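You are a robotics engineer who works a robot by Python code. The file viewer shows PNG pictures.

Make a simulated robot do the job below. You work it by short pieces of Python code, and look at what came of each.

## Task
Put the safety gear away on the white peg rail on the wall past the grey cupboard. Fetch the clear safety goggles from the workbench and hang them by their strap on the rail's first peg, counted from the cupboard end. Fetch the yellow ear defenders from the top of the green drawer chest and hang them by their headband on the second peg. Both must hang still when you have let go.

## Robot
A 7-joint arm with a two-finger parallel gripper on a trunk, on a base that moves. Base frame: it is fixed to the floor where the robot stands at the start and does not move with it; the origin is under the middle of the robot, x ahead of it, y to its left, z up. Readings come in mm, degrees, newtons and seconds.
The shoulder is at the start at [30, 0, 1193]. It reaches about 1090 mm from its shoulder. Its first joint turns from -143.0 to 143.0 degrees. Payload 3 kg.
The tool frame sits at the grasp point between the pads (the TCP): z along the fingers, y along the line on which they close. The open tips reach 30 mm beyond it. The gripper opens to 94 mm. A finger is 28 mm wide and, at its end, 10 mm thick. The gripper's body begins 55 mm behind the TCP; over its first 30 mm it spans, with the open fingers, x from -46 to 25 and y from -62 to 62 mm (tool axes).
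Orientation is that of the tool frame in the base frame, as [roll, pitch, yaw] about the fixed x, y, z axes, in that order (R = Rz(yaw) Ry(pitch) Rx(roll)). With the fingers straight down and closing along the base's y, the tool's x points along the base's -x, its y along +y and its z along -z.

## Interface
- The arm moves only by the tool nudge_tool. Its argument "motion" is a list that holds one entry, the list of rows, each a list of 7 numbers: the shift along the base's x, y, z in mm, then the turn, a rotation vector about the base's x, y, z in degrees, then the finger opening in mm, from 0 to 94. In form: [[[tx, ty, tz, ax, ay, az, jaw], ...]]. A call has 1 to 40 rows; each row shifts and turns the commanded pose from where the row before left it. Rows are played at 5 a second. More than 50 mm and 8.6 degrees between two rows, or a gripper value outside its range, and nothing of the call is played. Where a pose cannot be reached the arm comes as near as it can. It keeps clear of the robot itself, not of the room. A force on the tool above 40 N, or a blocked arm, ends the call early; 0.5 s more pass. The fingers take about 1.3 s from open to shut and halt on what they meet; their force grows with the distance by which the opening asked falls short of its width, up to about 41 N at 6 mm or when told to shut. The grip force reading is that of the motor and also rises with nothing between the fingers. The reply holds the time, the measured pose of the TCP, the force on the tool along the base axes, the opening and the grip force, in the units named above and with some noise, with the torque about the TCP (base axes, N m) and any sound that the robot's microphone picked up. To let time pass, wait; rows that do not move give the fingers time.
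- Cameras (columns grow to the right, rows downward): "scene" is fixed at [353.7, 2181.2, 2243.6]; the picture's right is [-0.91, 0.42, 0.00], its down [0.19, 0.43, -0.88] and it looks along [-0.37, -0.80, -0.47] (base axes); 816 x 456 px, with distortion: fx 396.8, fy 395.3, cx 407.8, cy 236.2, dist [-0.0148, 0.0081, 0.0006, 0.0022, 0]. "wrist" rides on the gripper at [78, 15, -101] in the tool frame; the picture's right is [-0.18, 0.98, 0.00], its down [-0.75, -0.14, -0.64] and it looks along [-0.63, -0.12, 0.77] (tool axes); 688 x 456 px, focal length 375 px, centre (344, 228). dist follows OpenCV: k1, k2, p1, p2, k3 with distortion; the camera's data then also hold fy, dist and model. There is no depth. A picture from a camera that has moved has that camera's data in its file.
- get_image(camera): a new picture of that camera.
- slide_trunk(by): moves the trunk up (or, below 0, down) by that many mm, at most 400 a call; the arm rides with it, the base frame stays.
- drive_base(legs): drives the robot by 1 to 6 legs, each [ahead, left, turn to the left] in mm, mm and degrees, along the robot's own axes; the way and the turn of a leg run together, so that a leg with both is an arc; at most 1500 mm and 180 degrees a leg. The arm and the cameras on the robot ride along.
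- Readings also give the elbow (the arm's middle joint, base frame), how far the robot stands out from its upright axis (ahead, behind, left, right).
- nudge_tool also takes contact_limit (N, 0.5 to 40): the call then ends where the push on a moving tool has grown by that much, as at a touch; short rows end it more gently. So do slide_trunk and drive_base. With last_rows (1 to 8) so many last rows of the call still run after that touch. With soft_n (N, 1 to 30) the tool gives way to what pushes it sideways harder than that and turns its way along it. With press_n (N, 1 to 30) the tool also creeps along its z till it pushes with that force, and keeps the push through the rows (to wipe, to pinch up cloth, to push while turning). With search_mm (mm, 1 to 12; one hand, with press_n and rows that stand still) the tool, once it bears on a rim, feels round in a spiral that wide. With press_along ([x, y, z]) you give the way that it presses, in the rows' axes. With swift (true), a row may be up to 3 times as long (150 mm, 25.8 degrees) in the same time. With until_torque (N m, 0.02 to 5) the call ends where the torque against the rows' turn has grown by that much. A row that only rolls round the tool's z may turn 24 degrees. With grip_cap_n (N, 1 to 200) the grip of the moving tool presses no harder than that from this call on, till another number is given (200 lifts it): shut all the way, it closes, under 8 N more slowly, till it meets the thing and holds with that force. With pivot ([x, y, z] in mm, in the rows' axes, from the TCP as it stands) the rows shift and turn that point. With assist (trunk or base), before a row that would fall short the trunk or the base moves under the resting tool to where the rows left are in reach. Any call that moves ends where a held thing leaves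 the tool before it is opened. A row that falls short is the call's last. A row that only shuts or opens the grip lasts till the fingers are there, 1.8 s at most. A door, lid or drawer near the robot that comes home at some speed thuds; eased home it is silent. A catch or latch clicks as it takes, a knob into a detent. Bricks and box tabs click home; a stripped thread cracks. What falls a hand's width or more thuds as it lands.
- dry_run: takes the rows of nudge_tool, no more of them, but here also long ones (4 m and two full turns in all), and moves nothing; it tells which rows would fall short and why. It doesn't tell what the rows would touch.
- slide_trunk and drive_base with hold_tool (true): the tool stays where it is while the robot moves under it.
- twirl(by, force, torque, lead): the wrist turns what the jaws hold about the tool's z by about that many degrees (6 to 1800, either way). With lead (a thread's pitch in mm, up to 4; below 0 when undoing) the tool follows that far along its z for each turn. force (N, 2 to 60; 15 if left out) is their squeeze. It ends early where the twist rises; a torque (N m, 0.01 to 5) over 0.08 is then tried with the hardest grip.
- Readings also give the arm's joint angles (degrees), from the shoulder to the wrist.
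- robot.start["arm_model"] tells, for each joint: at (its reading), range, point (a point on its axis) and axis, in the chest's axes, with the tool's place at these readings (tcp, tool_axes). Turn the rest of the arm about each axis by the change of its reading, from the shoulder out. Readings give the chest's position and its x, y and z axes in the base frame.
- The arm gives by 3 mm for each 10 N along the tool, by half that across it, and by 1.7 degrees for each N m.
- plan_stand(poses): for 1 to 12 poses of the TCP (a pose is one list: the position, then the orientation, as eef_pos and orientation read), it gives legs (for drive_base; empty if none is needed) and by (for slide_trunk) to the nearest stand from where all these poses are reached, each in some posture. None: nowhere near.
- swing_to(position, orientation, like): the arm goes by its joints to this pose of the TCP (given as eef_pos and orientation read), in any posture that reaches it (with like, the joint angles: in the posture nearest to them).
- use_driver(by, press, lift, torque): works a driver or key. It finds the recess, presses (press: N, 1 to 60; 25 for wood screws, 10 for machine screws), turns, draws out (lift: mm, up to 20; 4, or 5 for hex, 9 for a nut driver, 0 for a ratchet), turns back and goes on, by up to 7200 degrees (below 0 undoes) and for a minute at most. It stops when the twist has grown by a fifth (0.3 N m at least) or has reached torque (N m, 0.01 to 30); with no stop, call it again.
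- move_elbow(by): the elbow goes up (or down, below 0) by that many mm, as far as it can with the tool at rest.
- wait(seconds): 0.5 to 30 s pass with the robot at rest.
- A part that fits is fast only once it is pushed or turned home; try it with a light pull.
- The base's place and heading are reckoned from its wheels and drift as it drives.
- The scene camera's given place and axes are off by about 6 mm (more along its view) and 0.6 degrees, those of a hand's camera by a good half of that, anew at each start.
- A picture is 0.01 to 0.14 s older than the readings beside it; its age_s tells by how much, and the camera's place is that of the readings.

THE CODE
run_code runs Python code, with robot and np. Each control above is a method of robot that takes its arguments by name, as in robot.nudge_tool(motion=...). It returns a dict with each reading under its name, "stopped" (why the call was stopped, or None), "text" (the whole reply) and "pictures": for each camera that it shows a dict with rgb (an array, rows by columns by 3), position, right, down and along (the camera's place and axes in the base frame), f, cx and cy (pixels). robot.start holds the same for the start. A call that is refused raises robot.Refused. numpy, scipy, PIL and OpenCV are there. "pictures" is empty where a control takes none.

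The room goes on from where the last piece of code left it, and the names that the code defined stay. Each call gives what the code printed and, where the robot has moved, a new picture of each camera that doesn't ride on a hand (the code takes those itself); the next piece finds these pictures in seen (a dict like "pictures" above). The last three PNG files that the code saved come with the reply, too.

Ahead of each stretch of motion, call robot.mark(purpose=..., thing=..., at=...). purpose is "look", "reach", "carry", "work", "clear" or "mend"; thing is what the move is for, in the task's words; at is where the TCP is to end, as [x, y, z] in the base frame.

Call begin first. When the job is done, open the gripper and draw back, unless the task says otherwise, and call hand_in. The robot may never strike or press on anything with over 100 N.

Request:
begin()

```text
The code runs in /workdir/runs/start0.
clock: 0.0
eef_pos: [346.0, 377.6, 1174.9]
orientation: [-179.8, -0.1, 180.0]
ft_force: [-1.0, 0.2, -0.2]
torque: [-0.02, 0.01, 0.02]
gripper_width: 94.0
grip_force: 0.1
joint angles: [-53.4, 11.6, 4.4, 25.3, -10.4, 14.7, 55.8]
elbow: [263.2, 258.2, 1590.2]
trunk travel left (down, up): [-285.0, 105.0]
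robot x, y, heading: [1.5, 0.1, 0.0]
stands out: [410.0, 265.0, 445.0, 235.0]
chest position: [2.6, 3.5, 1278.1]
chest axes: [[1.0, 0.0, -0.0016], [0.0, 1.0, -0.003], [0.0016, 0.003, 1.0]]
at 0 s; pictures: scene
```

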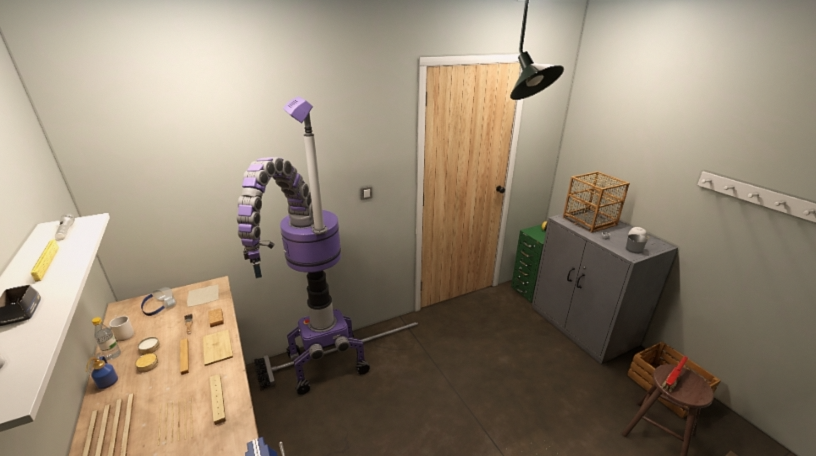

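```python
import json
from PIL import Image
def show(d,ind=0):
    for k,v in d.items():
        if isinstance(v,dict): print(' '*ind+k+':'); show(v,ind+2)
        elif isinstance(v,np.ndarray) and v.size>30: print(' '*ind+k,v.shape)
        else: print(' '*ind+k,v)
show(robot.start)
r=robot.get_image(camera='scene'); show(r)
S=r['pictures']['scene']
Image.fromarray(S['rgb']).resize((1632,912),Image.LANCZOS).save('s0.png')
r=robot.get_image(camera='wrist'); show(r)
W=r['pictures']['wrist']
Image.fromarray(W['rgb']).resize((1376,912),Image.LANCZOS).save('w0.png')
print([m for m in dir(robot) if not m.startswith('_')])
```

```text
stopped None
text clock: 0.0
eef_pos: [346.0, 377.6, 1174.9]
orientation: [-179.8, -0.1, 180.0]
ft_force: [-1.0, 0.2, -0.2]
torque: [-0.02, 0.01, 0.02]
gripper_width: 94.0
grip_force: 0.1
joint angles: [-53.4, 11.6, 4.4, 25.3, -10.4, 14.7, 55.8]
elbow: [263.2, 258.2, 1590.2]
trunk travel left (down, up): [-285.0, 105.0]
robot x, y, heading: [1.5, 0.1, 0.0]
stands out: [410.0, 265.0, 445.0, 235.0]
chest position: [2.6, 3.5, 1278.1]
chest axes: [[1.0, 0.0, -0.0016], [0.0, 1.0, -0.003], [0.0016, 0.003, 1.0]]
clock 0.0
eef_pos [346.0, 377.6, 1174.9]
orientation [-179.8, -0.1, 180.0]
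ft_force [-1.0, 0.2, -0.2]
torque [-0.02, 0.01, 0.02]
gripper_width 94.0
grip_force 0.1
joint angles [-53.4, 11.6, 4.4, 25.3, -10.4, 14.7, 55.8]
elbow [263.2, 258.2, 1590.2]
trunk travel left (down, up) [-285.0, 105.0]
robot x, y, heading [1.5, 0.1, 0.0]
stands out [410.0, 265.0, 445.0, 235.0]
chest position [2.6, 3.5, 1278.1]
chest axes [[1.0, 0.0, -0.0016], [0.0, 1.0, -0.003], [0.0016, 0.003, 1.0]]
pictures:
  scene:
    position [ 353.7 2181.2 2243.6]
    right [-0.9096  0.4156  0.    ]
    down [ 0.1945  0.4256 -0.8838]
    along [-0.3673 -0.8038 -0.4679]
    f 396.8
    cx 407.8
    cy 236.2
    fy 395.3
    dist [-0.0148  0.0081  0.0006  0.0022  0.    ]
    model radial
    age_s 0.036
    rgb (456, 816, 3)
  wrist:
    position [ 267.3  391.7 1276.1]
    right [ 1.842e-01  9.829e-01 -5.000e-04]
    down [ 0.7541 -0.1411  0.6414]
    along [ 0.6304 -0.1185 -0.7672]
    f 375.2
    cx 344.0
    cy 228.0
    age_s 0.033
    rgb (456, 688, 3)
arm_model:
  at [-53.38, 11.56, 4.43, 25.29, -10.39, 14.73, 55.79]
  range [[-141.0, 141.0], [-24.0, 37.0], [-36.0, 36.0], [-17.0, 37.0], [-164.0, 164.0], [-39.0, 39.0], [-172.0, 172.0]]
  point [[28.1, -3.6, -84.1], [51.8, 28.2, 130.6], [102.1, 86.9, 242.8], [261.6, 252.6, 313.5], [288.4, 292.1, 264.9], [341.3, 370.2, 96.5], [341.4, 370.5, 36.5]]
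  axis [[0.0016, 0.003, -1.0], [-2.408, 1.7893, 0.0015], [0.9828, 1.3235, -1.1325], [-2.9642, 2.6371, 0.5095], [0.3935, 0.5801, -0.7132], [-2.481, 1.6865, 0.0029], [0.0023, 0.0051, -1.0]]
  slides [False, False, False, False, False, False, False]
  tcp [341.7, 371.1, -98.5]
  tool_axes [[-1.0, 0.0, -0.0023], [0.0, 1.0, 0.0051], [0.0023, 0.0051, -1.0]]
stopped None
text taken
taken 
pictures:
  scene:
    position [ 353.7 2181.2 2243.6]
    right [-0.9096  0.4156  0.    ]
    down [ 0.1945  0.4256 -0.8838]
    along [-0.3673 -0.8038 -0.4679]
    f 396.8
    cx 407.8
    cy 236.2
    fy 395.3
    dist [-0.0148  0.0081  0.0006  0.0022  0.    ]
    model radial
    age_s 0.036
    rgb (456, 816, 3)
stopped None
text taken
taken 
pictures:
  wrist:
    position [ 267.3  391.7 1276.1]
    right [ 1.842e-01  9.829e-01 -5.000e-04]
    down [ 0.7541 -0.1411  0.6414]
    along [ 0.6304 -0.1185 -0.7672]
    f 375.2
    cx 344.0
    cy 228.0
    age_s 0.033
    rgb (456, 688, 3)
['Refused', 'start']
at 0 s; pictures: s0.png, w0.png
```

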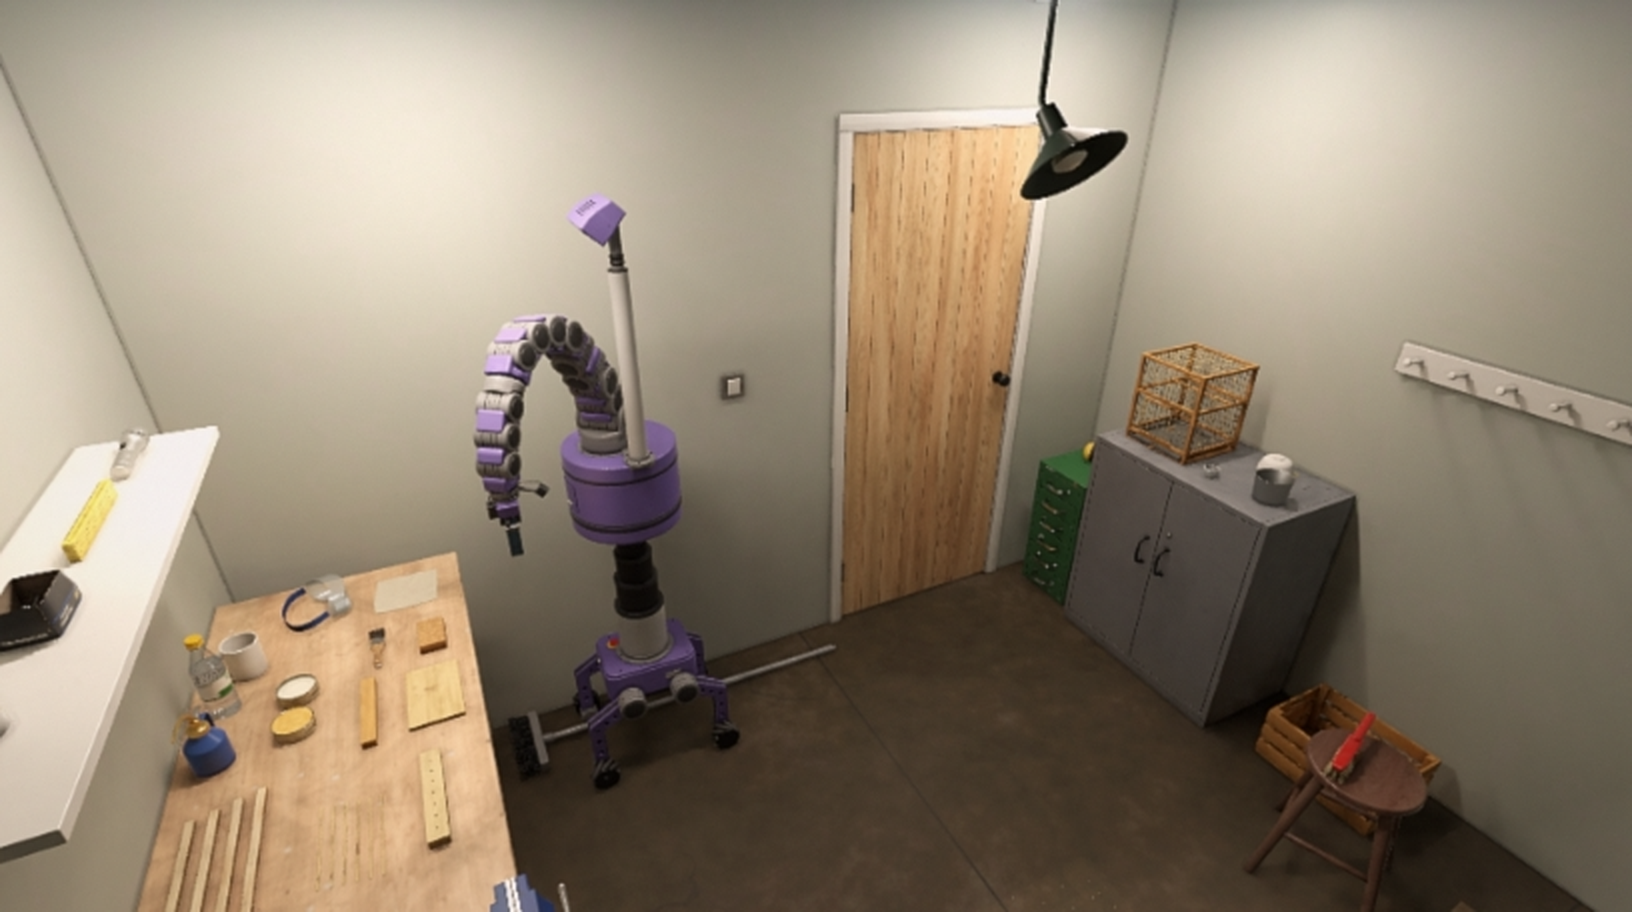

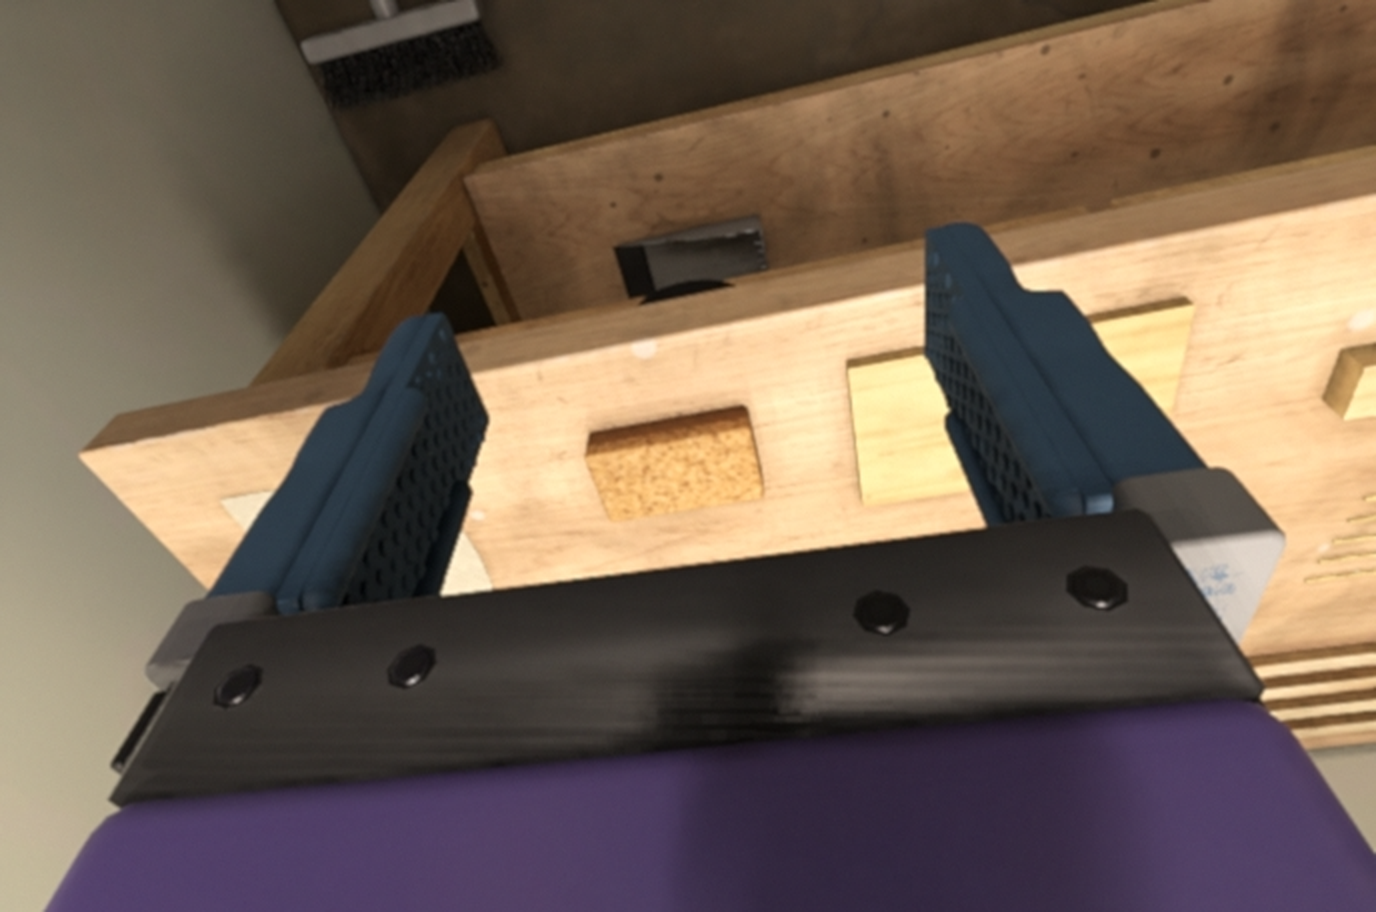

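```python
import cv2
from scipy.spatial.transform import Rotation as Rot
np.set_printoptions(precision=1,suppress=True,linewidth=160)
def ray(C,u,v):
    fx=C['f']; fy=C.get('fy',fx)
    K=np.array([[fx,0,C['cx']],[0,fy,C['cy']],[0,0,1.]])
    d=np.array(C.get('dist',np.zeros(5)),float)
    p=cv2.undistortPoints(np.array([[[u,v]]],float),K,d)[0,0]
    r=p[0]*np.array(C['right'])+p[1]*np.array(C['down'])+np.array(C['along'])
    return np.array(C['position'],float),r/np.linalg.norm(r)
def onp(C,u,v,val,ax=2):
    o,r=ray(C,u,v); return o+r*(val-o[ax])/r[ax]
def proj(C,P):
    P=np.atleast_2d(np.array(P,float))-np.array(C['position'])
    X=np.stack([P@np.array(C['right']),P@np.array(C['down']),P@np.array(C['along'])],1)
    fx=C['f']; fy=C.get('fy',fx)
    K=np.array([[fx,0,C['cx']],[0,fy,C['cy']],[0,0,1.]])
    d=np.array(C.get('dist',np.zeros(5)),float)
    return cv2.projectPoints(X,np.zeros(3),np.zeros(3),K,d)[0][:,0]
def tri(obs):
    A=np.zeros((3,3));b=np.zeros(3)
    rs=[ray(*o) for o in obs]
    for o,r in rs:
        M=np.eye(3)-np.outer(r,r);A+=M;b+=M@o
    P=np.linalg.solve(A,b)
    return P,[float(np.linalg.norm(np.cross(P-o,r))) for o,r in rs]
def crop(C,x0,y0,x1,y1,s,name,grid=20):
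    from PIL import ImageDraw
    im=Image.fromarray(C['rgb']).crop((x0,y0,x1,y1)).resize(((x1-x0)*s,(y1-y0)*s),Image.BICUBIC)
    d=ImageDraw.Draw(im)
    for x in range((x0//grid+1)*grid,x1,grid):
        d.line([((x-x0+.5)*s,0),((x-x0+.5)*s,8)],fill=(255,0,0)); d.text(((x-x0)*s,10),str(x),fill=(255,0,0))
    for y in range((y0//grid+1)*grid,y1,grid):
        d.line([(0,(y-y0+.5)*s),(8,(y-y0+.5)*s)],fill=(255,0,0)); d.text((10,(y-y0)*s),str(y),fill=(255,0,0))
    im.save(name); return im
def avg(cam,n=6):
    ps=[robot.get_image(camera=cam)['pictures'][cam] for i in range(n)]
    C=dict(ps[-1]); C['rgb']=np.mean([p['rgb'].astype(float) for p in ps],0).round().astype(np.uint8); return C
S0=avg('scene',10); W0=avg('wrist',4)
crop(S0,120,270,240,350,10,'a.png',10)
crop(S0,490,160,690,370,5,'b.png',10)
crop(S0,686,160,816,240,10,'c.png',10)
for n,p in dict(doorL=(417,311),doorR=(496,286),cupFR=(602,361),cupFL=(533,308),chestFL=(512,287),chestFR=(531,302),broomend=(417,324),wallR=(790,455),wallR2=(740,415),wheel1=(303,393),wheel2=(363,374),wall_l=(255,362)).items():
    print(n,onp(S0,*p,0))
print(tri([(S0,228,276.5),(W0,41,228)]))
print(tri([(S0,221.5,309),(W0,294,225)]))
```

```text
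doorL [-888.  -339.7    0. ]
doorR [-1756.8  -367.4     0. ]
cupFR [-1901.4   782.2     0. ]
cupFL [-1855.6    55.1     0. ]
chestFL [-1888.2  -288.8     0. ]
chestFR [-1897.8   -22.5     0. ]
broomend [-811.9 -182.     0. ]
wallR [-2305.6  1785.7     0. ]
wallR2 [-2336.1  1501.4     0. ]
wheel1 [221.4 142.4   0. ]
wheel2 [-213.2  152.     0. ]
wall_l [ 494.9 -297.1    0. ]
(array([506.6, -56.5, 914.4]), [13.061764707952674, 13.061764707952456])
(array([550.9, 273.4, 926.9]), [10.554868203096062, 10.55486820309598])
at 0 s; pictures: a.png, b.png, c.png
```

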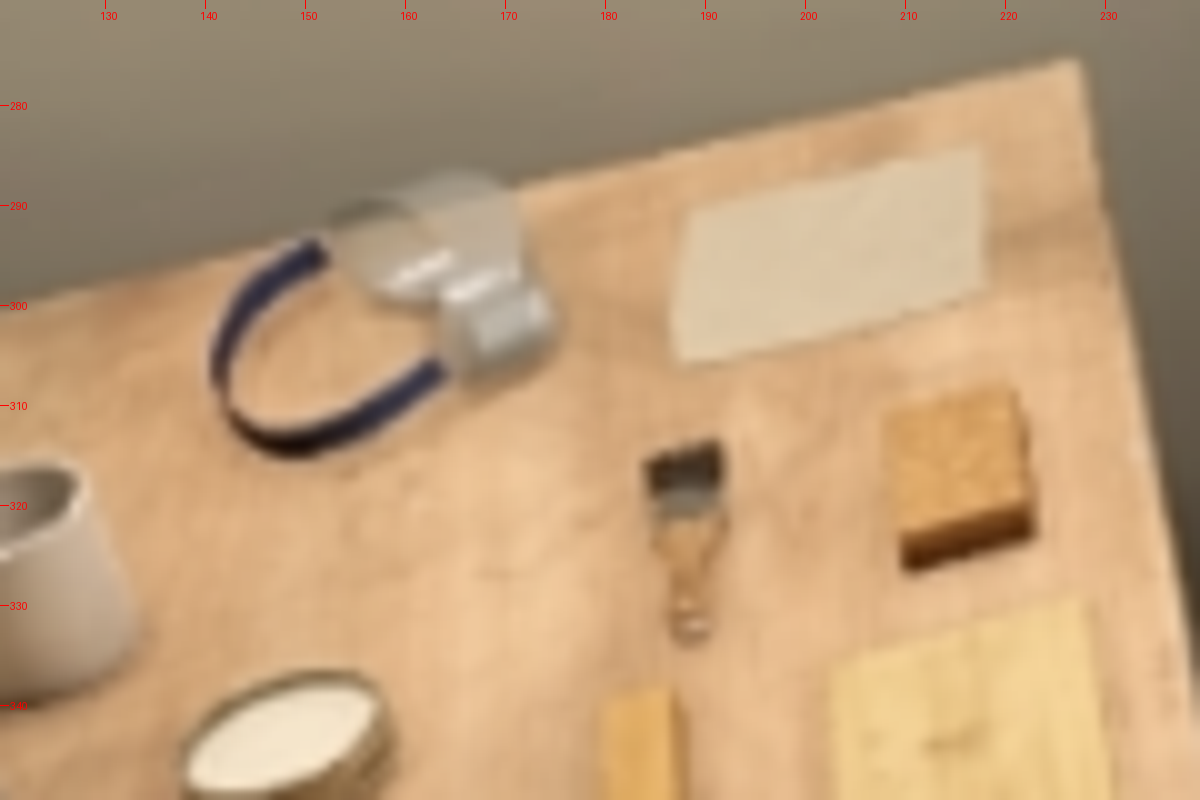

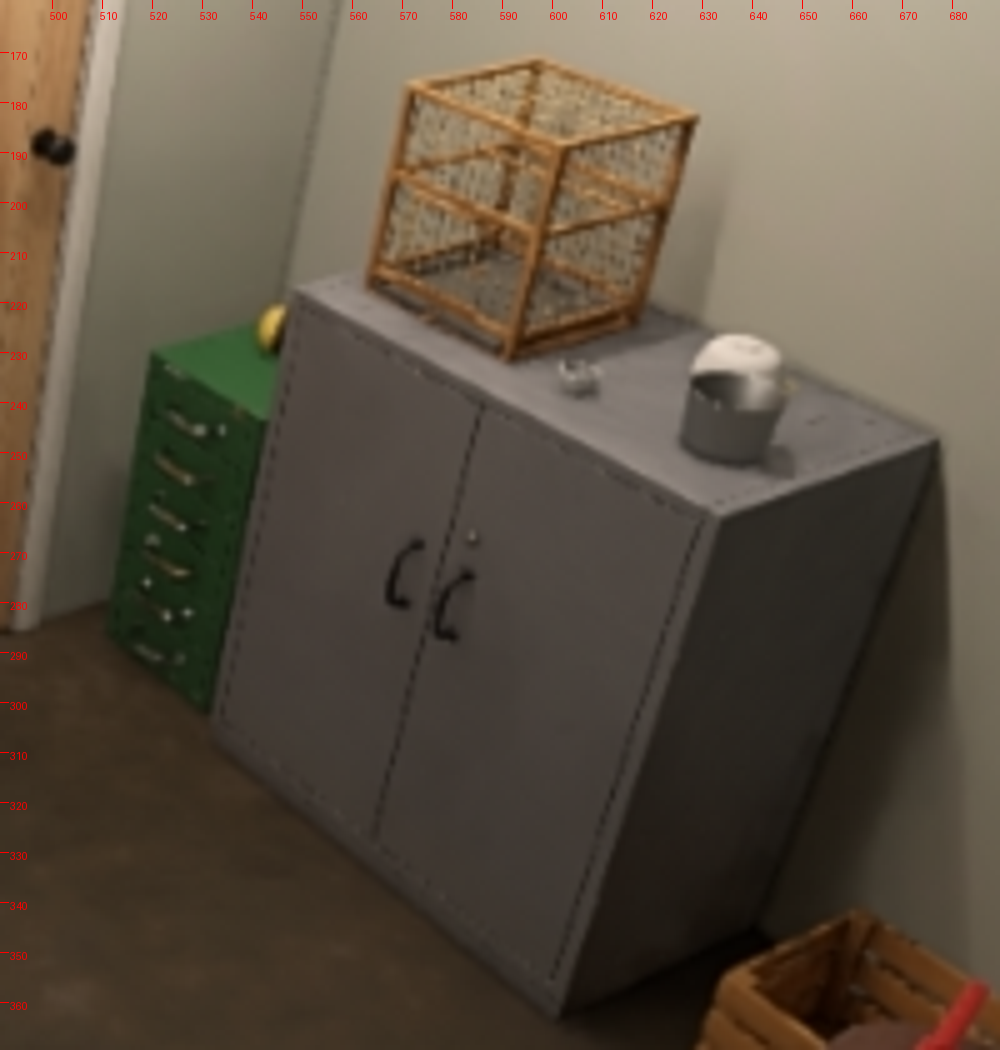

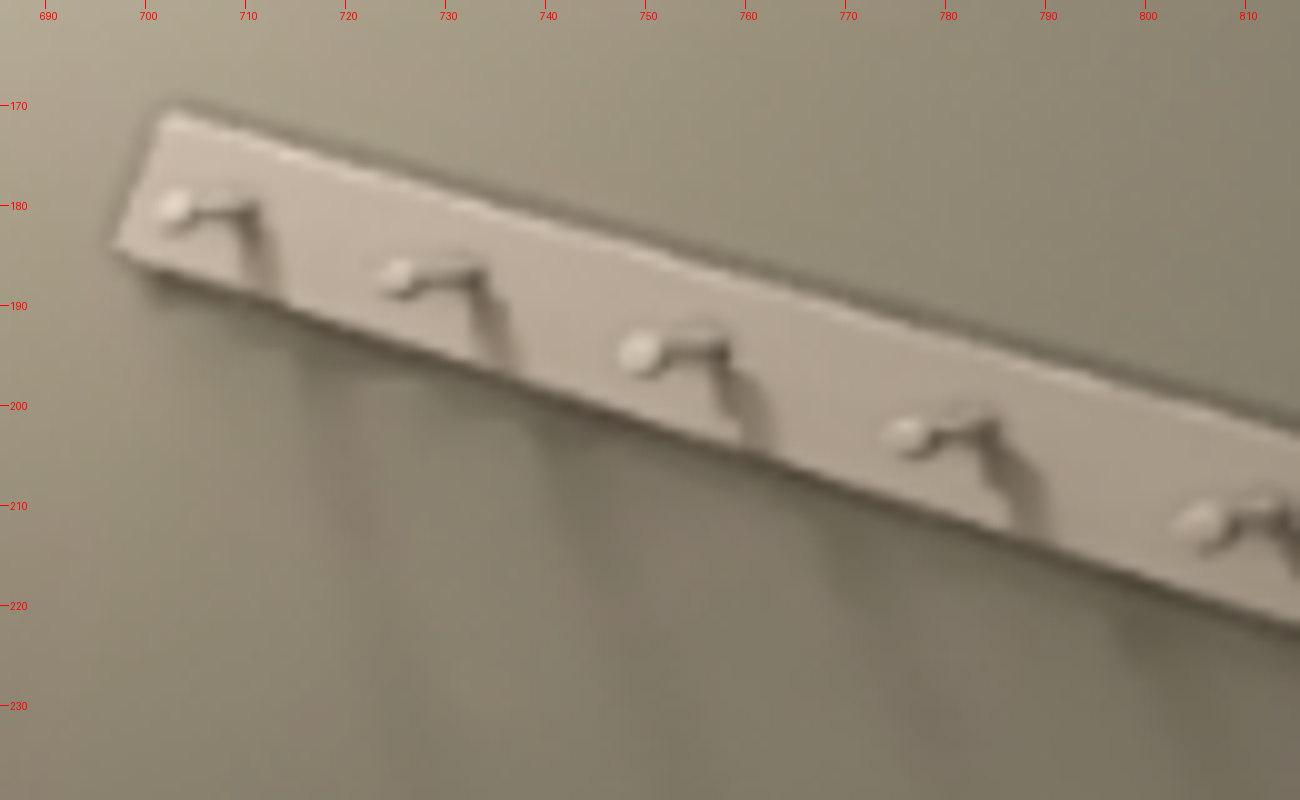

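```python
for z in (900,):
    for n,p in dict(corner=(227.5,275.5),back=(108,302.5),edge2=(257,436),cork=(209.5,326.5)).items(): print(n,onp(S0,*p,z))
for n,p,z in [('strapA',(151.5,294.5),925),('strapB',(163.5,306.5),925),('s1',(144,301),925),('s2',(141.5,307),925),('s3',(144,312.5),925),('s4',(149,314),925),('s5',(156,311),925),('lensfar',(165,287),960),('lensnear',(174,300),950),('mug',(121,320),1000),('bottle',(97,320),1150)]:
    print(n,onp(S0,*p,z))
print('wrist corner',onp(W0,41,228,900),onp(W0,688,96,900))
print('cup back floor',onp(S0,641.5,345.5,0), onp(S0,601.5,362.5,0),onp(S0,532.5,307,0))
for x in (-2280,-2300,-2330):
    print(x)
    for n,p in dict(cupTBR=(677,247.5),p1=(710,181),p2=(733,187.5),p3=(757,194.5),p4=(784,202.5),p5=(813,211.5),rTL=(702,170.5),rBL=(696.5,184),rTR=(815,203.5)).items(): print('  ',n,onp(S0,*p,x,0))
print('cup top',onp(S0,633,263,-1880,0),onp(S0,549,217,-1880,0))
print('chest top',onp(S0,519.5,230,-1890,0),onp(S0,543,243,-1890,0))
print('ear',onp(S0,544,225,720))
for n,p,z in [('stool foot1',(624,435),0),('stool top',(683,385),480),('crate',(629,372),0),('crate2',(684,418),0),('crateT',(661.5,342),250),('crateT2',(720,381),250),('crateT3',(634,356),250),('lamp',(535,82),2000),('vise',(262,445),1000),('shelf',(109,214),1500)]:
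    print(n,onp(S0,*p,z))
crop(S0,600,320,816,456,6,'a.png',20)
crop(S0,220,80,440,410,4,'b.png',20)
```

```text
corner [ 517.6 -117.3  900. ]
back [1138.3 -103.3  900. ]
edge2 [ 471. 1087.  900.]
cork [624.4 347.9 900. ]
strapA [914.  -45.6 925. ]
strapB [843.4 104.7 925. ]
s1 [945.3   5.6 925. ]
s2 [951.1  60.6 925. ]
s3 [933.2 119.4 925. ]
s4 [907.7 144.5 925. ]
s5 [876.5 131.5 925. ]
lensfar [837.1 -35.7 960. ]
lensnear [786.8 104.  950. ]
mug [ 995.2  256.  1000. ]
bottle [1011.4  445.7 1150. ]
wrist corner [503.5 -55.7 900. ] [469.5 706.8 900. ]
cup back floor [-2320.8   792.      0. ] [-1885.7   791.7     0. ] [-1861.1    41.8     0. ]
-2280
   cupTBR [-2280.    810.6   917.7]
   p1 [-2280.    857.9  1411.4]
   p2 [-2280.    987.6  1414. ]
   p3 [-2280.   1111.6  1415.3]
   p4 [-2280.   1238.8  1415.9]
   p5 [-2280.   1363.3  1414.3]
   rTL [-2280.    793.4  1458.8]
   rBL [-2280.    789.9  1368.8]
   rTR [-2280.   1355.4  1455.5]
-2300
   cupTBR [-2300.    800.2   907.7]
   p1 [-2300.    847.9  1405.1]
   p2 [-2300.    978.5  1407.7]
   p3 [-2300.   1103.5  1409.1]
   p4 [-2300.   1231.7  1409.6]
   p5 [-2300.   1357.1  1408. ]
   rTL [-2300.    782.9  1452.9]
   rBL [-2300.    779.3  1362.2]
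   rTR [-2300.   1349.1  1449.5]
-2330
   cupTBR [-2330.    784.6   892.6]
   p1 [-2330.    832.8  1395.6]
   p2 [-2330.    964.9  1398.3]
   p3 [-2330.   1091.3  1399.6]
   p4 [-2330.   1220.9  1400.2]
   p5 [-2330.   1347.7  1398.5]
   rTL [-2330.    767.1  1443.9]
   rBL [-2330.    763.5  1352.2]
   rTR [-2330.   1339.7  1440.5]
cup top [-1880.    797.8   889.3] [-1880.     22.7   888.3]
chest top [-1890.   -303.8   617. ] [-1890.     -0.2   634.8]
ear [-2002.8  -135.6   720. ]
stool foot1 [-1525.9  1290.      0. ]
stool top [-1683.1  1399.8   480. ]
crate [-1993.7   944.      0. ]
crate2 [-1982.4  1365.3     0. ]
crateT [-2184.    981.9   250. ]
crateT2 [-2193.4  1374.5   250. ]
crateT3 [-1886.2   995.7   250. ]
lamp [-1111.6   512.9  2000. ]
vise [ 450.6 1210.2 1000. ]
shelf [ 913.3  142.7 1500. ]
at 0 s; pictures: a.png, b.png
```

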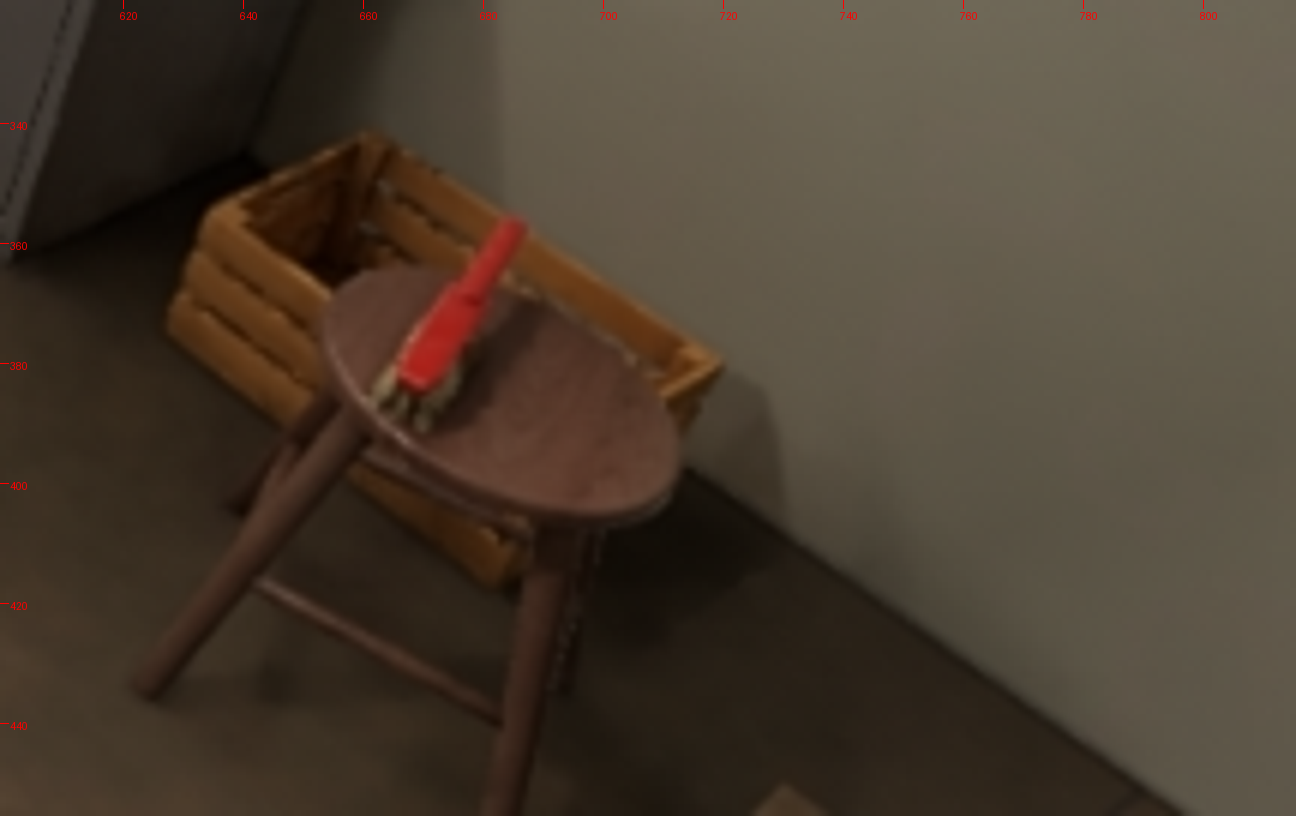

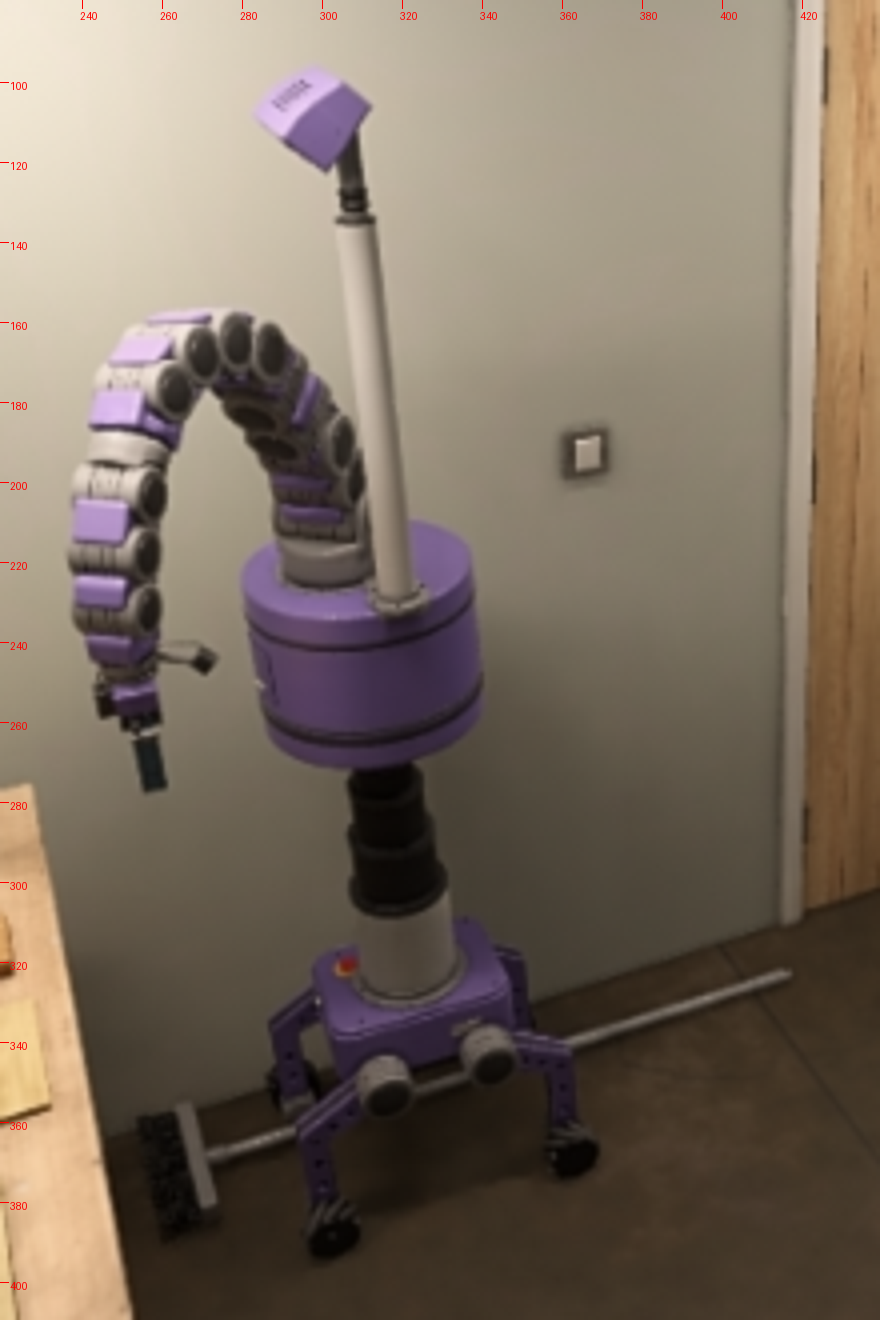

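```python
S0=avg('scene',24)
C=dict(S0); C['rgb']=(255*(S0['rgb']/255.)**0.6).astype(np.uint8)
crop(C,245,300,425,400,9,'a.png',10)
crop(C,275,320,375,400,14,'b.png',10)
for n,p,z in [('end',(417,323),12),('mid',(380,334),15),('m2',(330,349.5),20),('m3',(292,362),25),('head',(271,368.5),30),('wFL',(302.7,387),45),('wRL',(362.5,368),45),('wFR',(292.5,351),45)]:
    print(n,onp(S0,*p,z))
print(onp(W0,192,4,30),onp(W0,152,25,50),onp(W0,238,5,50),onp(W0,165,53,0),onp(W0,250,32,0))
print('wall/floor', onp(W0,140,5,0),onp(W0,190,103,0))
print(proj(S0,[346,377.6,1174.9+-30]))
C=dict(W0); C['rgb']=(255*(W0['rgb']/255.)**0.6).astype(np.uint8)
crop(C,100,0,400,150,4,'c.png',20)
```

```text
end [-811.2 -181.    12. ]
mid [-474.5 -180.1   15. ]
m2 [ -54.4 -170.7   20. ]
m3 [ 239.9 -155.1   25. ]
head [ 392.5 -148.5   30. ]
wFL [215.6 131.4  45. ]
wRL [-217.   137.4   45. ]
wFR [ 216.8 -247.3   45. ]
[381.7 -76.9  30. ] [ 408.3 -208.3   50. ] [406.3  58.2  50. ] [ 495.7 -232.6    0. ] [487.7  54.7   0. ]
wall/floor [ 358.5 -240.8    0. ] [ 662.3 -226.3    0. ]
[[258.7 276.7]]
at 0 s; pictures: a.png, b.png, c.png
```

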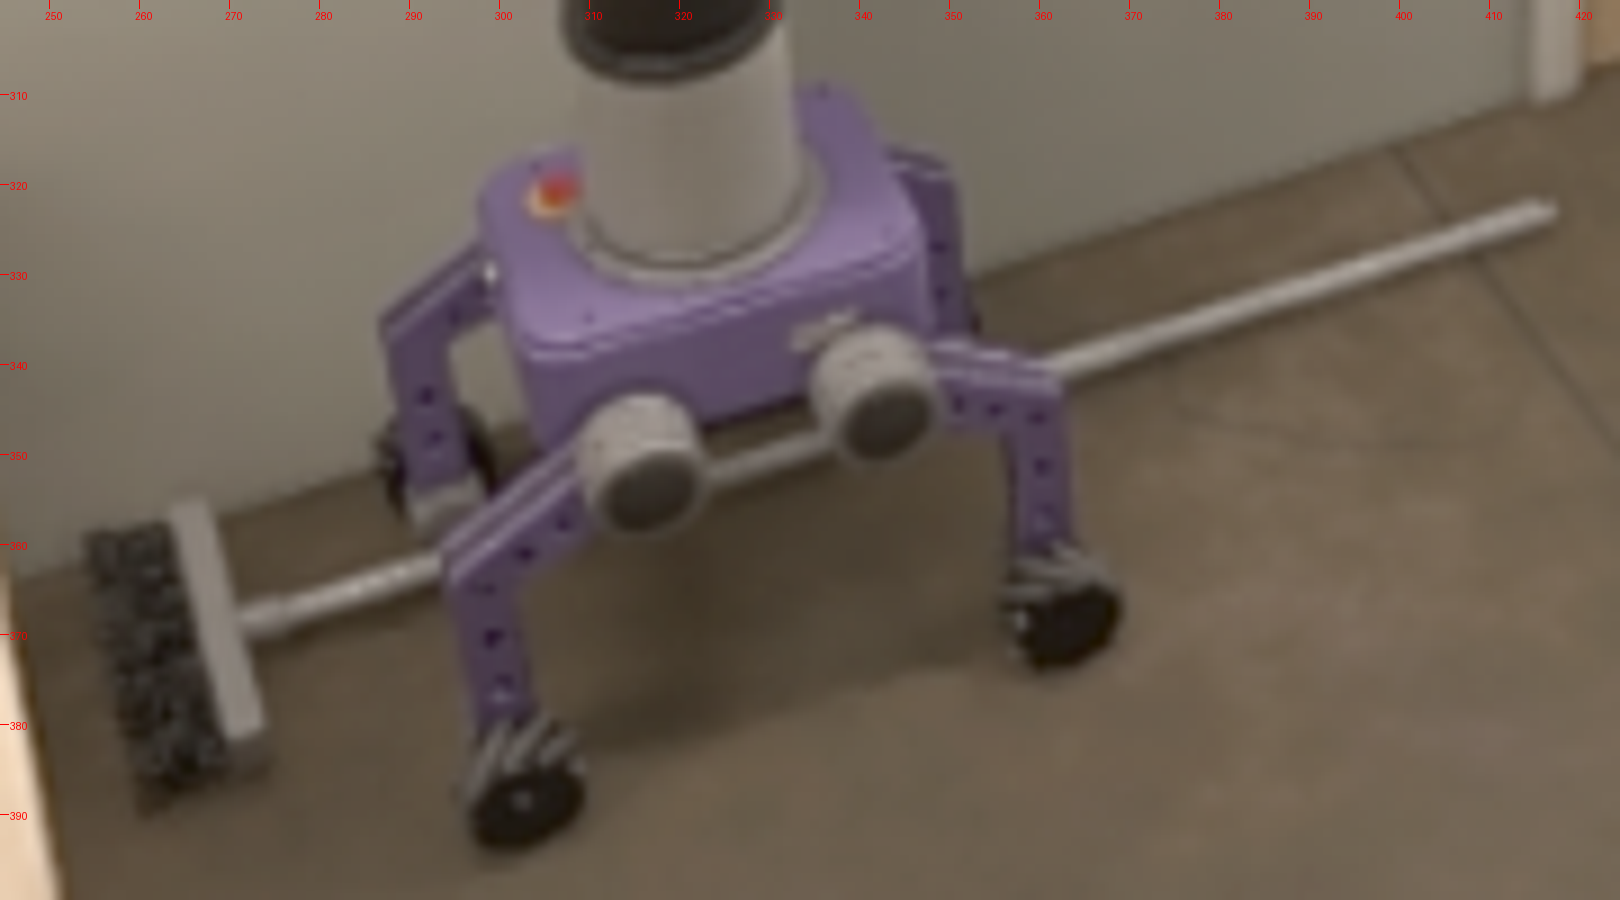

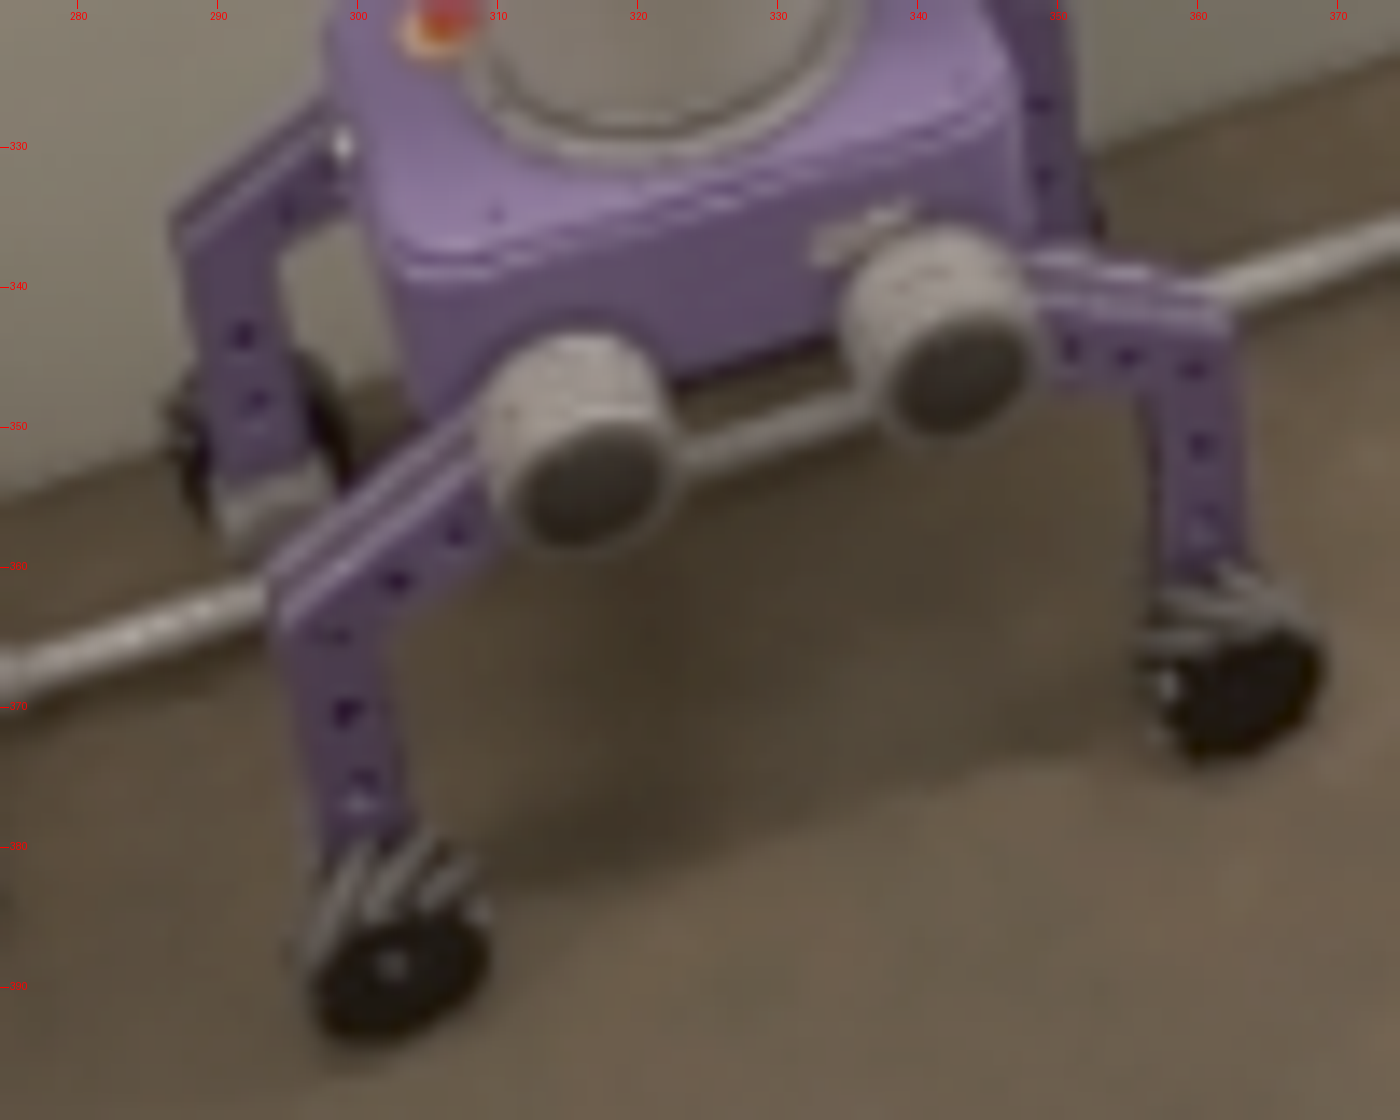

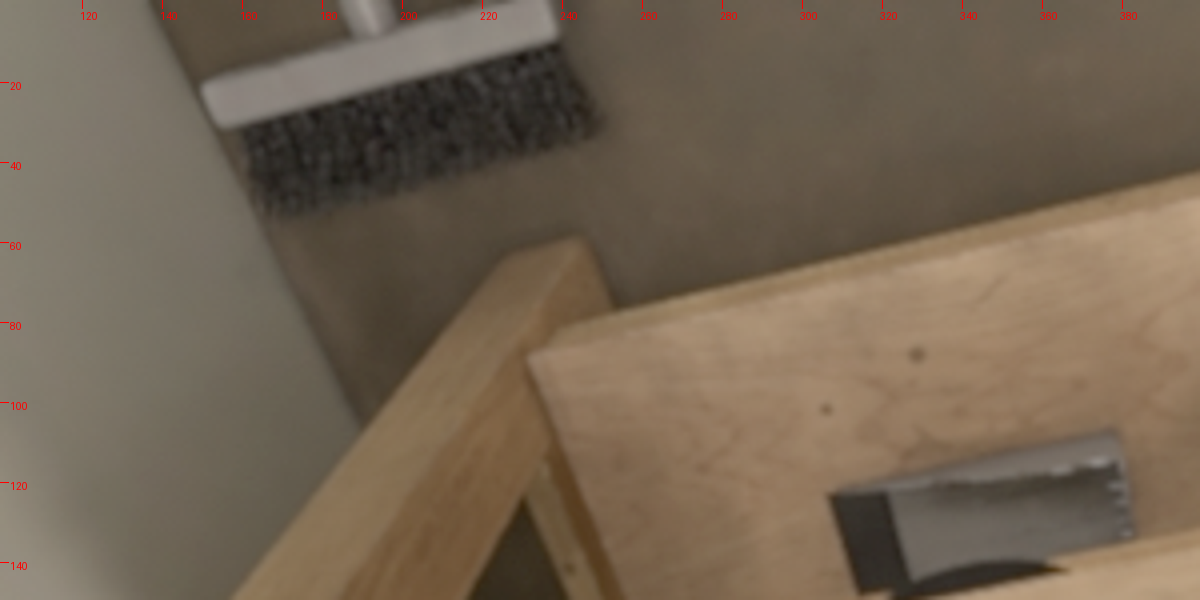

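```python
crop(S0,230,225,290,290,16,'a.png',5)
def Rm(o): return Rot.from_euler('xyz',o,degrees=True).as_matrix()
def eul(R): return Rot.from_matrix(R).as_euler('xyz',degrees=True)
def frame(z,y):
    z=np.array(z,float);z/=np.linalg.norm(z);y=np.array(y,float);y-=z*(y@z);y/=np.linalg.norm(y)
    return np.stack([np.cross(y,z),y,z],1)
st=robot.start
p0=np.array(st['eef_pos']);R0=Rm(st['orientation'])
for n,q in dict(tipL_a=(14,57,30),tipL_b=(-14,57,30),tipR_a=(14,-47,30),tipR_b=(-14,-47,30),cam=(78,15,-101)).items(): print(n,proj(S0,p0+R0@np.array(q)))
print('axis',proj(S0,[[0,0,z] for z in (0,400,600,800,1000,1200)]))
print('head',onp(S0,298,96,100,1),onp(S0,319,230,1190))
print('shelf',onp(S0,38,223,1170,0))
for z in (1900,1950,2000,2050): print('lamp low',onp(S0,514,99,z))
Rg=frame((0,0,-1),(0.8,0.6,0))
for P in ([800,80,935],[830,80,935],[800,80,1050]):
    print(robot.plan_stand(poses=[list(P)+list(eul(Rg))])['text'])
d=np.array([820,80,935])-p0; rv=Rot.from_matrix(Rg@R0.T).as_rotvec(degrees=True)
print(robot.dry_run(motion=[[list(d)+list(rv)+[94]]])['text'])
```

```text
tipL_a [[263. 282.]]
tipL_b [[257.  283.3]]
tipR_a [[260.5 271.3]]
tipR_b [[254.7 272.6]]
cam [[270.9 252.1]]
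axis [[329.  368.8]
 [323.5 327.1]
 [320.5 304. ]
 [317.3 279.2]
 [313.9 252.5]
 [310.2 223.8]]
head [  -2.6  100.  1946.4] [ -32.4   83.9 1190. ]
shelf [1170.  143. 1507.]
lamp low [-1098.7   381.7  1900. ]
lamp low [-887.4  643.5 1950. ]
lamp low [-676.   905.4 2000. ]
lamp low [-464.7 1167.3 2050. ]
legs: [[75.0, 0.0, 0.0]]
by: 0.0
legs: [[75.0, 0.0, 0.0]]
by: -100.0
legs: [[75.0, 0.0, 0.0]]
by: 0.0
would fall short: row 1 (row 1: joint 2 at its end (1 is at the shoulder); short by 94.0 mm and 8.0 degrees; no clear posture reaches the last pose from here; it does with the base 100.0 mm ahead and 0.0 to the left; it does with the tool turned by [18.0, -24.0, 0.0] degrees about the base axes; with assist the robot looks for a place from which the rows are in reach)
at 0 s; pictures: scene, a.png
```

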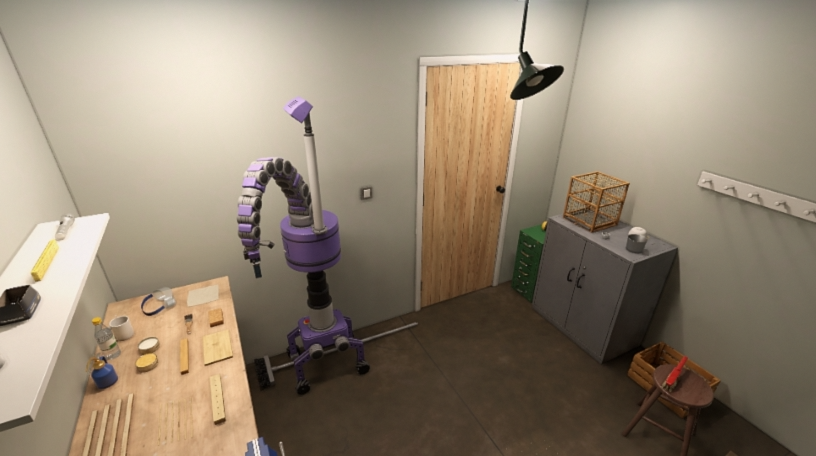

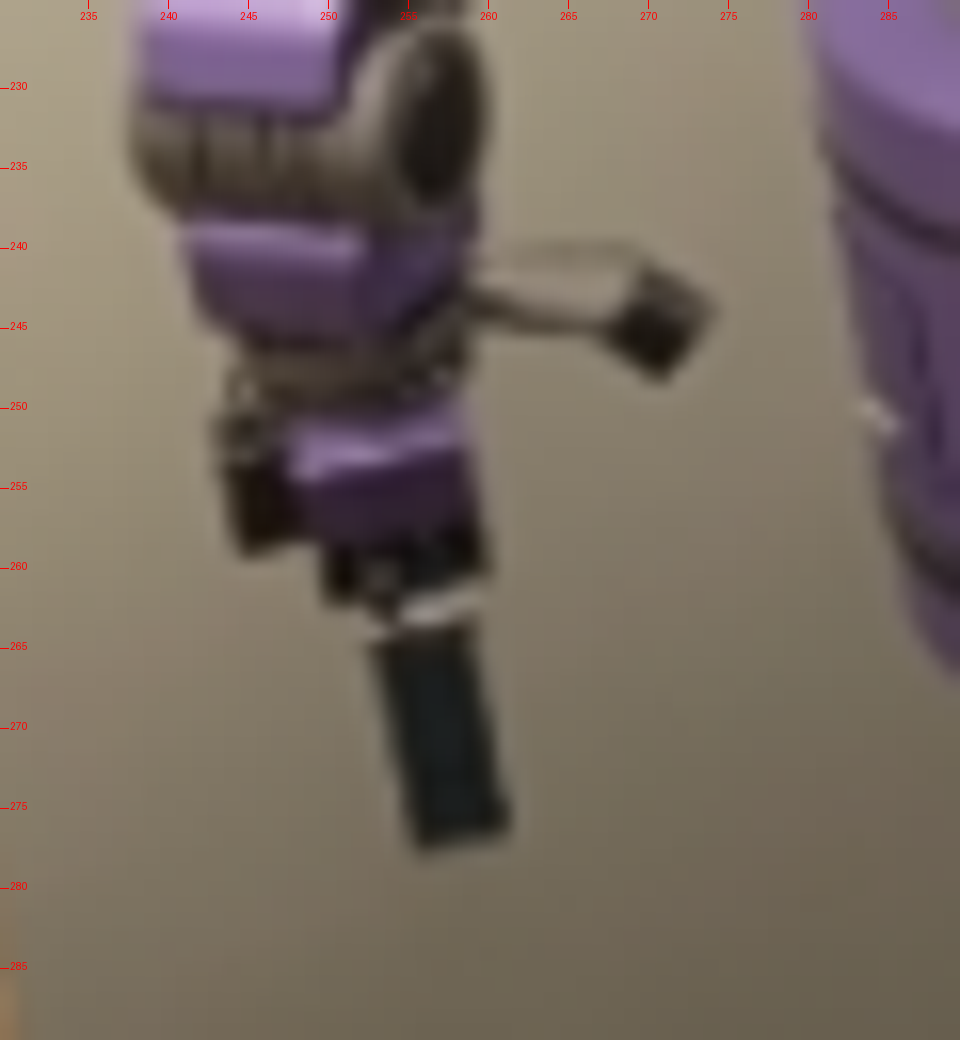

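```python
from scipy.optimize import least_squares
from scipy.ndimage import map_coordinates, gaussian_filter
G=S0['rgb'].astype(float).mean(2)
def edgepts(G,a,b,n=25,w=3.5,mode='dark'):
    a=np.array(a,float);b=np.array(b,float);t=(b-a)/np.linalg.norm(b-a);nn=np.array([-t[1],t[0]])
    out=[];s=np.arange(-w,w+.01,.1)
    for f in np.linspace(0,1,n):
        c=a+(b-a)*f
        pr=np.mean([map_coordinates(G,[(c[1]+k*t[1]+s*nn[1]),(c[0]+k*t[0]+s*nn[0])],order=3,mode='nearest') for k in (-2,-1,0,1,2)],0)
        if mode=='dark': pr=pr-np.polyval(np.polyfit(s,pr,1),s); i=np.argmin(pr)
        elif mode=='bright': i=np.argmax(pr)
        else: i=np.argmax(np.abs(np.gradient(pr)))
        out.append(c+s[i]*nn)
    return np.array(out)
V=[edgepts(G,(586,8),(551,205)),edgepts(G,(4,38),(74,203)),edgepts(G,(419,62),(415,305),mode='dark',w=2.5)]
for v in V:
    f=np.polyfit(v[:,1],v[:,0],1); print(f, np.std(v[:,0]-np.polyval(f,v[:,1])))
def corr(C,x):
    R=Rot.from_rotvec(x[:3],degrees=True).as_matrix(); D=dict(C)
    for k in('right','down','along'): D[k]=R@np.array(C[k])
    D['position']=np.array(C['position'])+x[3:6]; return D
def res(x):
    C=corr(S0,x);r=[]
    r+=list((proj(C,[p0+R0@np.array(q) for q in((14,57,30),(-14,57,30))])-np.array([(261.4,276.8),(255.6,277.9)])).ravel()/0.5)
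    X,Y,zw=x[6:9]
    r+=list((proj(C,[[1.5+X,Y,zw],[1.5-X,Y,zw],[1.5+X,-Y+35,zw]])-np.array([(302.4,388.3),(362.4,368.3),(292.7,351.5)])).ravel()/np.array([.5,.5,.5,.5,1,1.5]))
    r+=[(zw-48)/3]
    for v in V:
        rs=np.array([ray(C,*p)[1] for p in v]); az=np.arctan2(-rs[:,0],-rs[:,1]); r+=list(np.clip((az-np.median(az))*397/0.7,-3,3))
    r+=list(x[3:6]/6)+list(x[:3]/0.8)
    return np.array(r)
o=least_squares(res,[0,0,0,0,0,0,217,210,48]); print(np.round(o.x,2).tolist(),o.cost); print(res(o.x)[:11])
SX=o.x[:6].copy(); SC=corr(S0,SX)
for n,p,z in [('end',(417,323),12),('mid',(380,334.3),15),('m2',(330,349.7),20),('m3',(292,362.3),27),('head',(271,368.5),30),('hub',(294,357.5),48),('wall1',(250,362.7),0),('wall2',(280,353.2),0),('wall3',(360,328),0),('wall4',(412,311.8),0),('archi',(417,311),0),('archi2',(494,286),0),('headL',(271,380.5),60),('headR',(266,355.5),60),('bench',(227.5,275.5),900),('bench2',(257,436),900),('bench3',(108,302.5),900),('cupFR',(601.5,362.5),0),('cupBR',(641.5,345.5),0),('cupFL',(532.5,307),0),('chestFL',(511,286.5),0),('wallR',(740,415.5),0),('wallR2',(797,455),0)]:
    print(n,onp(SC,*p,z))
print(tri([(SC,227.5,275.5),(W0,41,228)]))
for n,p,z in [('strapA',(151.5,294.5),925),('strapB',(163.5,306.5),925),('s1',(144,301),925),('s2',(141.5,307),925),('s3',(144,312.5),925),('s4',(149,314),925),('s5',(156,311),925),('lensfar',(165,287),960),('lensnear',(174,300),950)]:
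    print(n,onp(SC,*p,z))
```

```text
[ -0.2 586.6] 1.4415219520927625
[  0.4 -13.7] 0.0856313504977474
[ -0.  419.5] 1.486117900851417
[0.71, 0.05, -0.1, 1.72, 2.37, -0.14, 214.79, 197.24, 48.55] 38.68059113008726
[-0.1 -0.3 -0.5  0.2  0.4 -0.2  0.5  0.1  0.   0.8  0.2]
end [-801.  -119.8   12. ]
mid [-467.1 -115.9   15. ]
m2 [ -52.9 -108.3   20. ]
m3 [237.8 -90.3  27. ]
head [387.8 -89.   30. ]
hub [ 216.7 -110.5   48. ]
wall1 [ 523.4 -241.8    0. ]
wall2 [ 303.4 -249.3    0. ]
wall3 [-348.5 -269.7    0. ]
wall4 [-831.3 -282.5    0. ]
archi [-876.1 -274.4    0. ]
archi2 [-1716.3  -308.7     0. ]
headL [402.8  53.   60. ]
headR [ 403.4 -202.8   60. ]
bench [510.9 -50.8 900. ]
bench2 [ 468.5 1116.8  900. ]
bench3 [1118.4  -37.4  900. ]
cupFR [-1873.4   834.8     0. ]
cupBR [-2306.1   835.6     0. ]
cupFL [-1841.2    98.5     0. ]
chestFL [-1860.9  -234.8     0. ]
wallR [-2326.5  1540.1     0. ]
wallR2 [-2341.5  1837.4     0. ]
(array([512.2, -72. , 886.8]), [0.4064779185879477, 0.40647791858775734])
strapA [899.2  18.5 925. ]
strapB [830.9 162.9 925. ]
s1 [930.1  67.6 925. ]
s2 [936.2 120.5 925. ]
s3 [919.  177.1 925. ]
s4 [894.2 201.2 925. ]
s5 [863.6 188.7 925. ]
lensfar [823.8  28.8 960. ]
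lensnear [775.4 162.7 950. ]
at 0 s; pictures: none, as the robot has not moved
```

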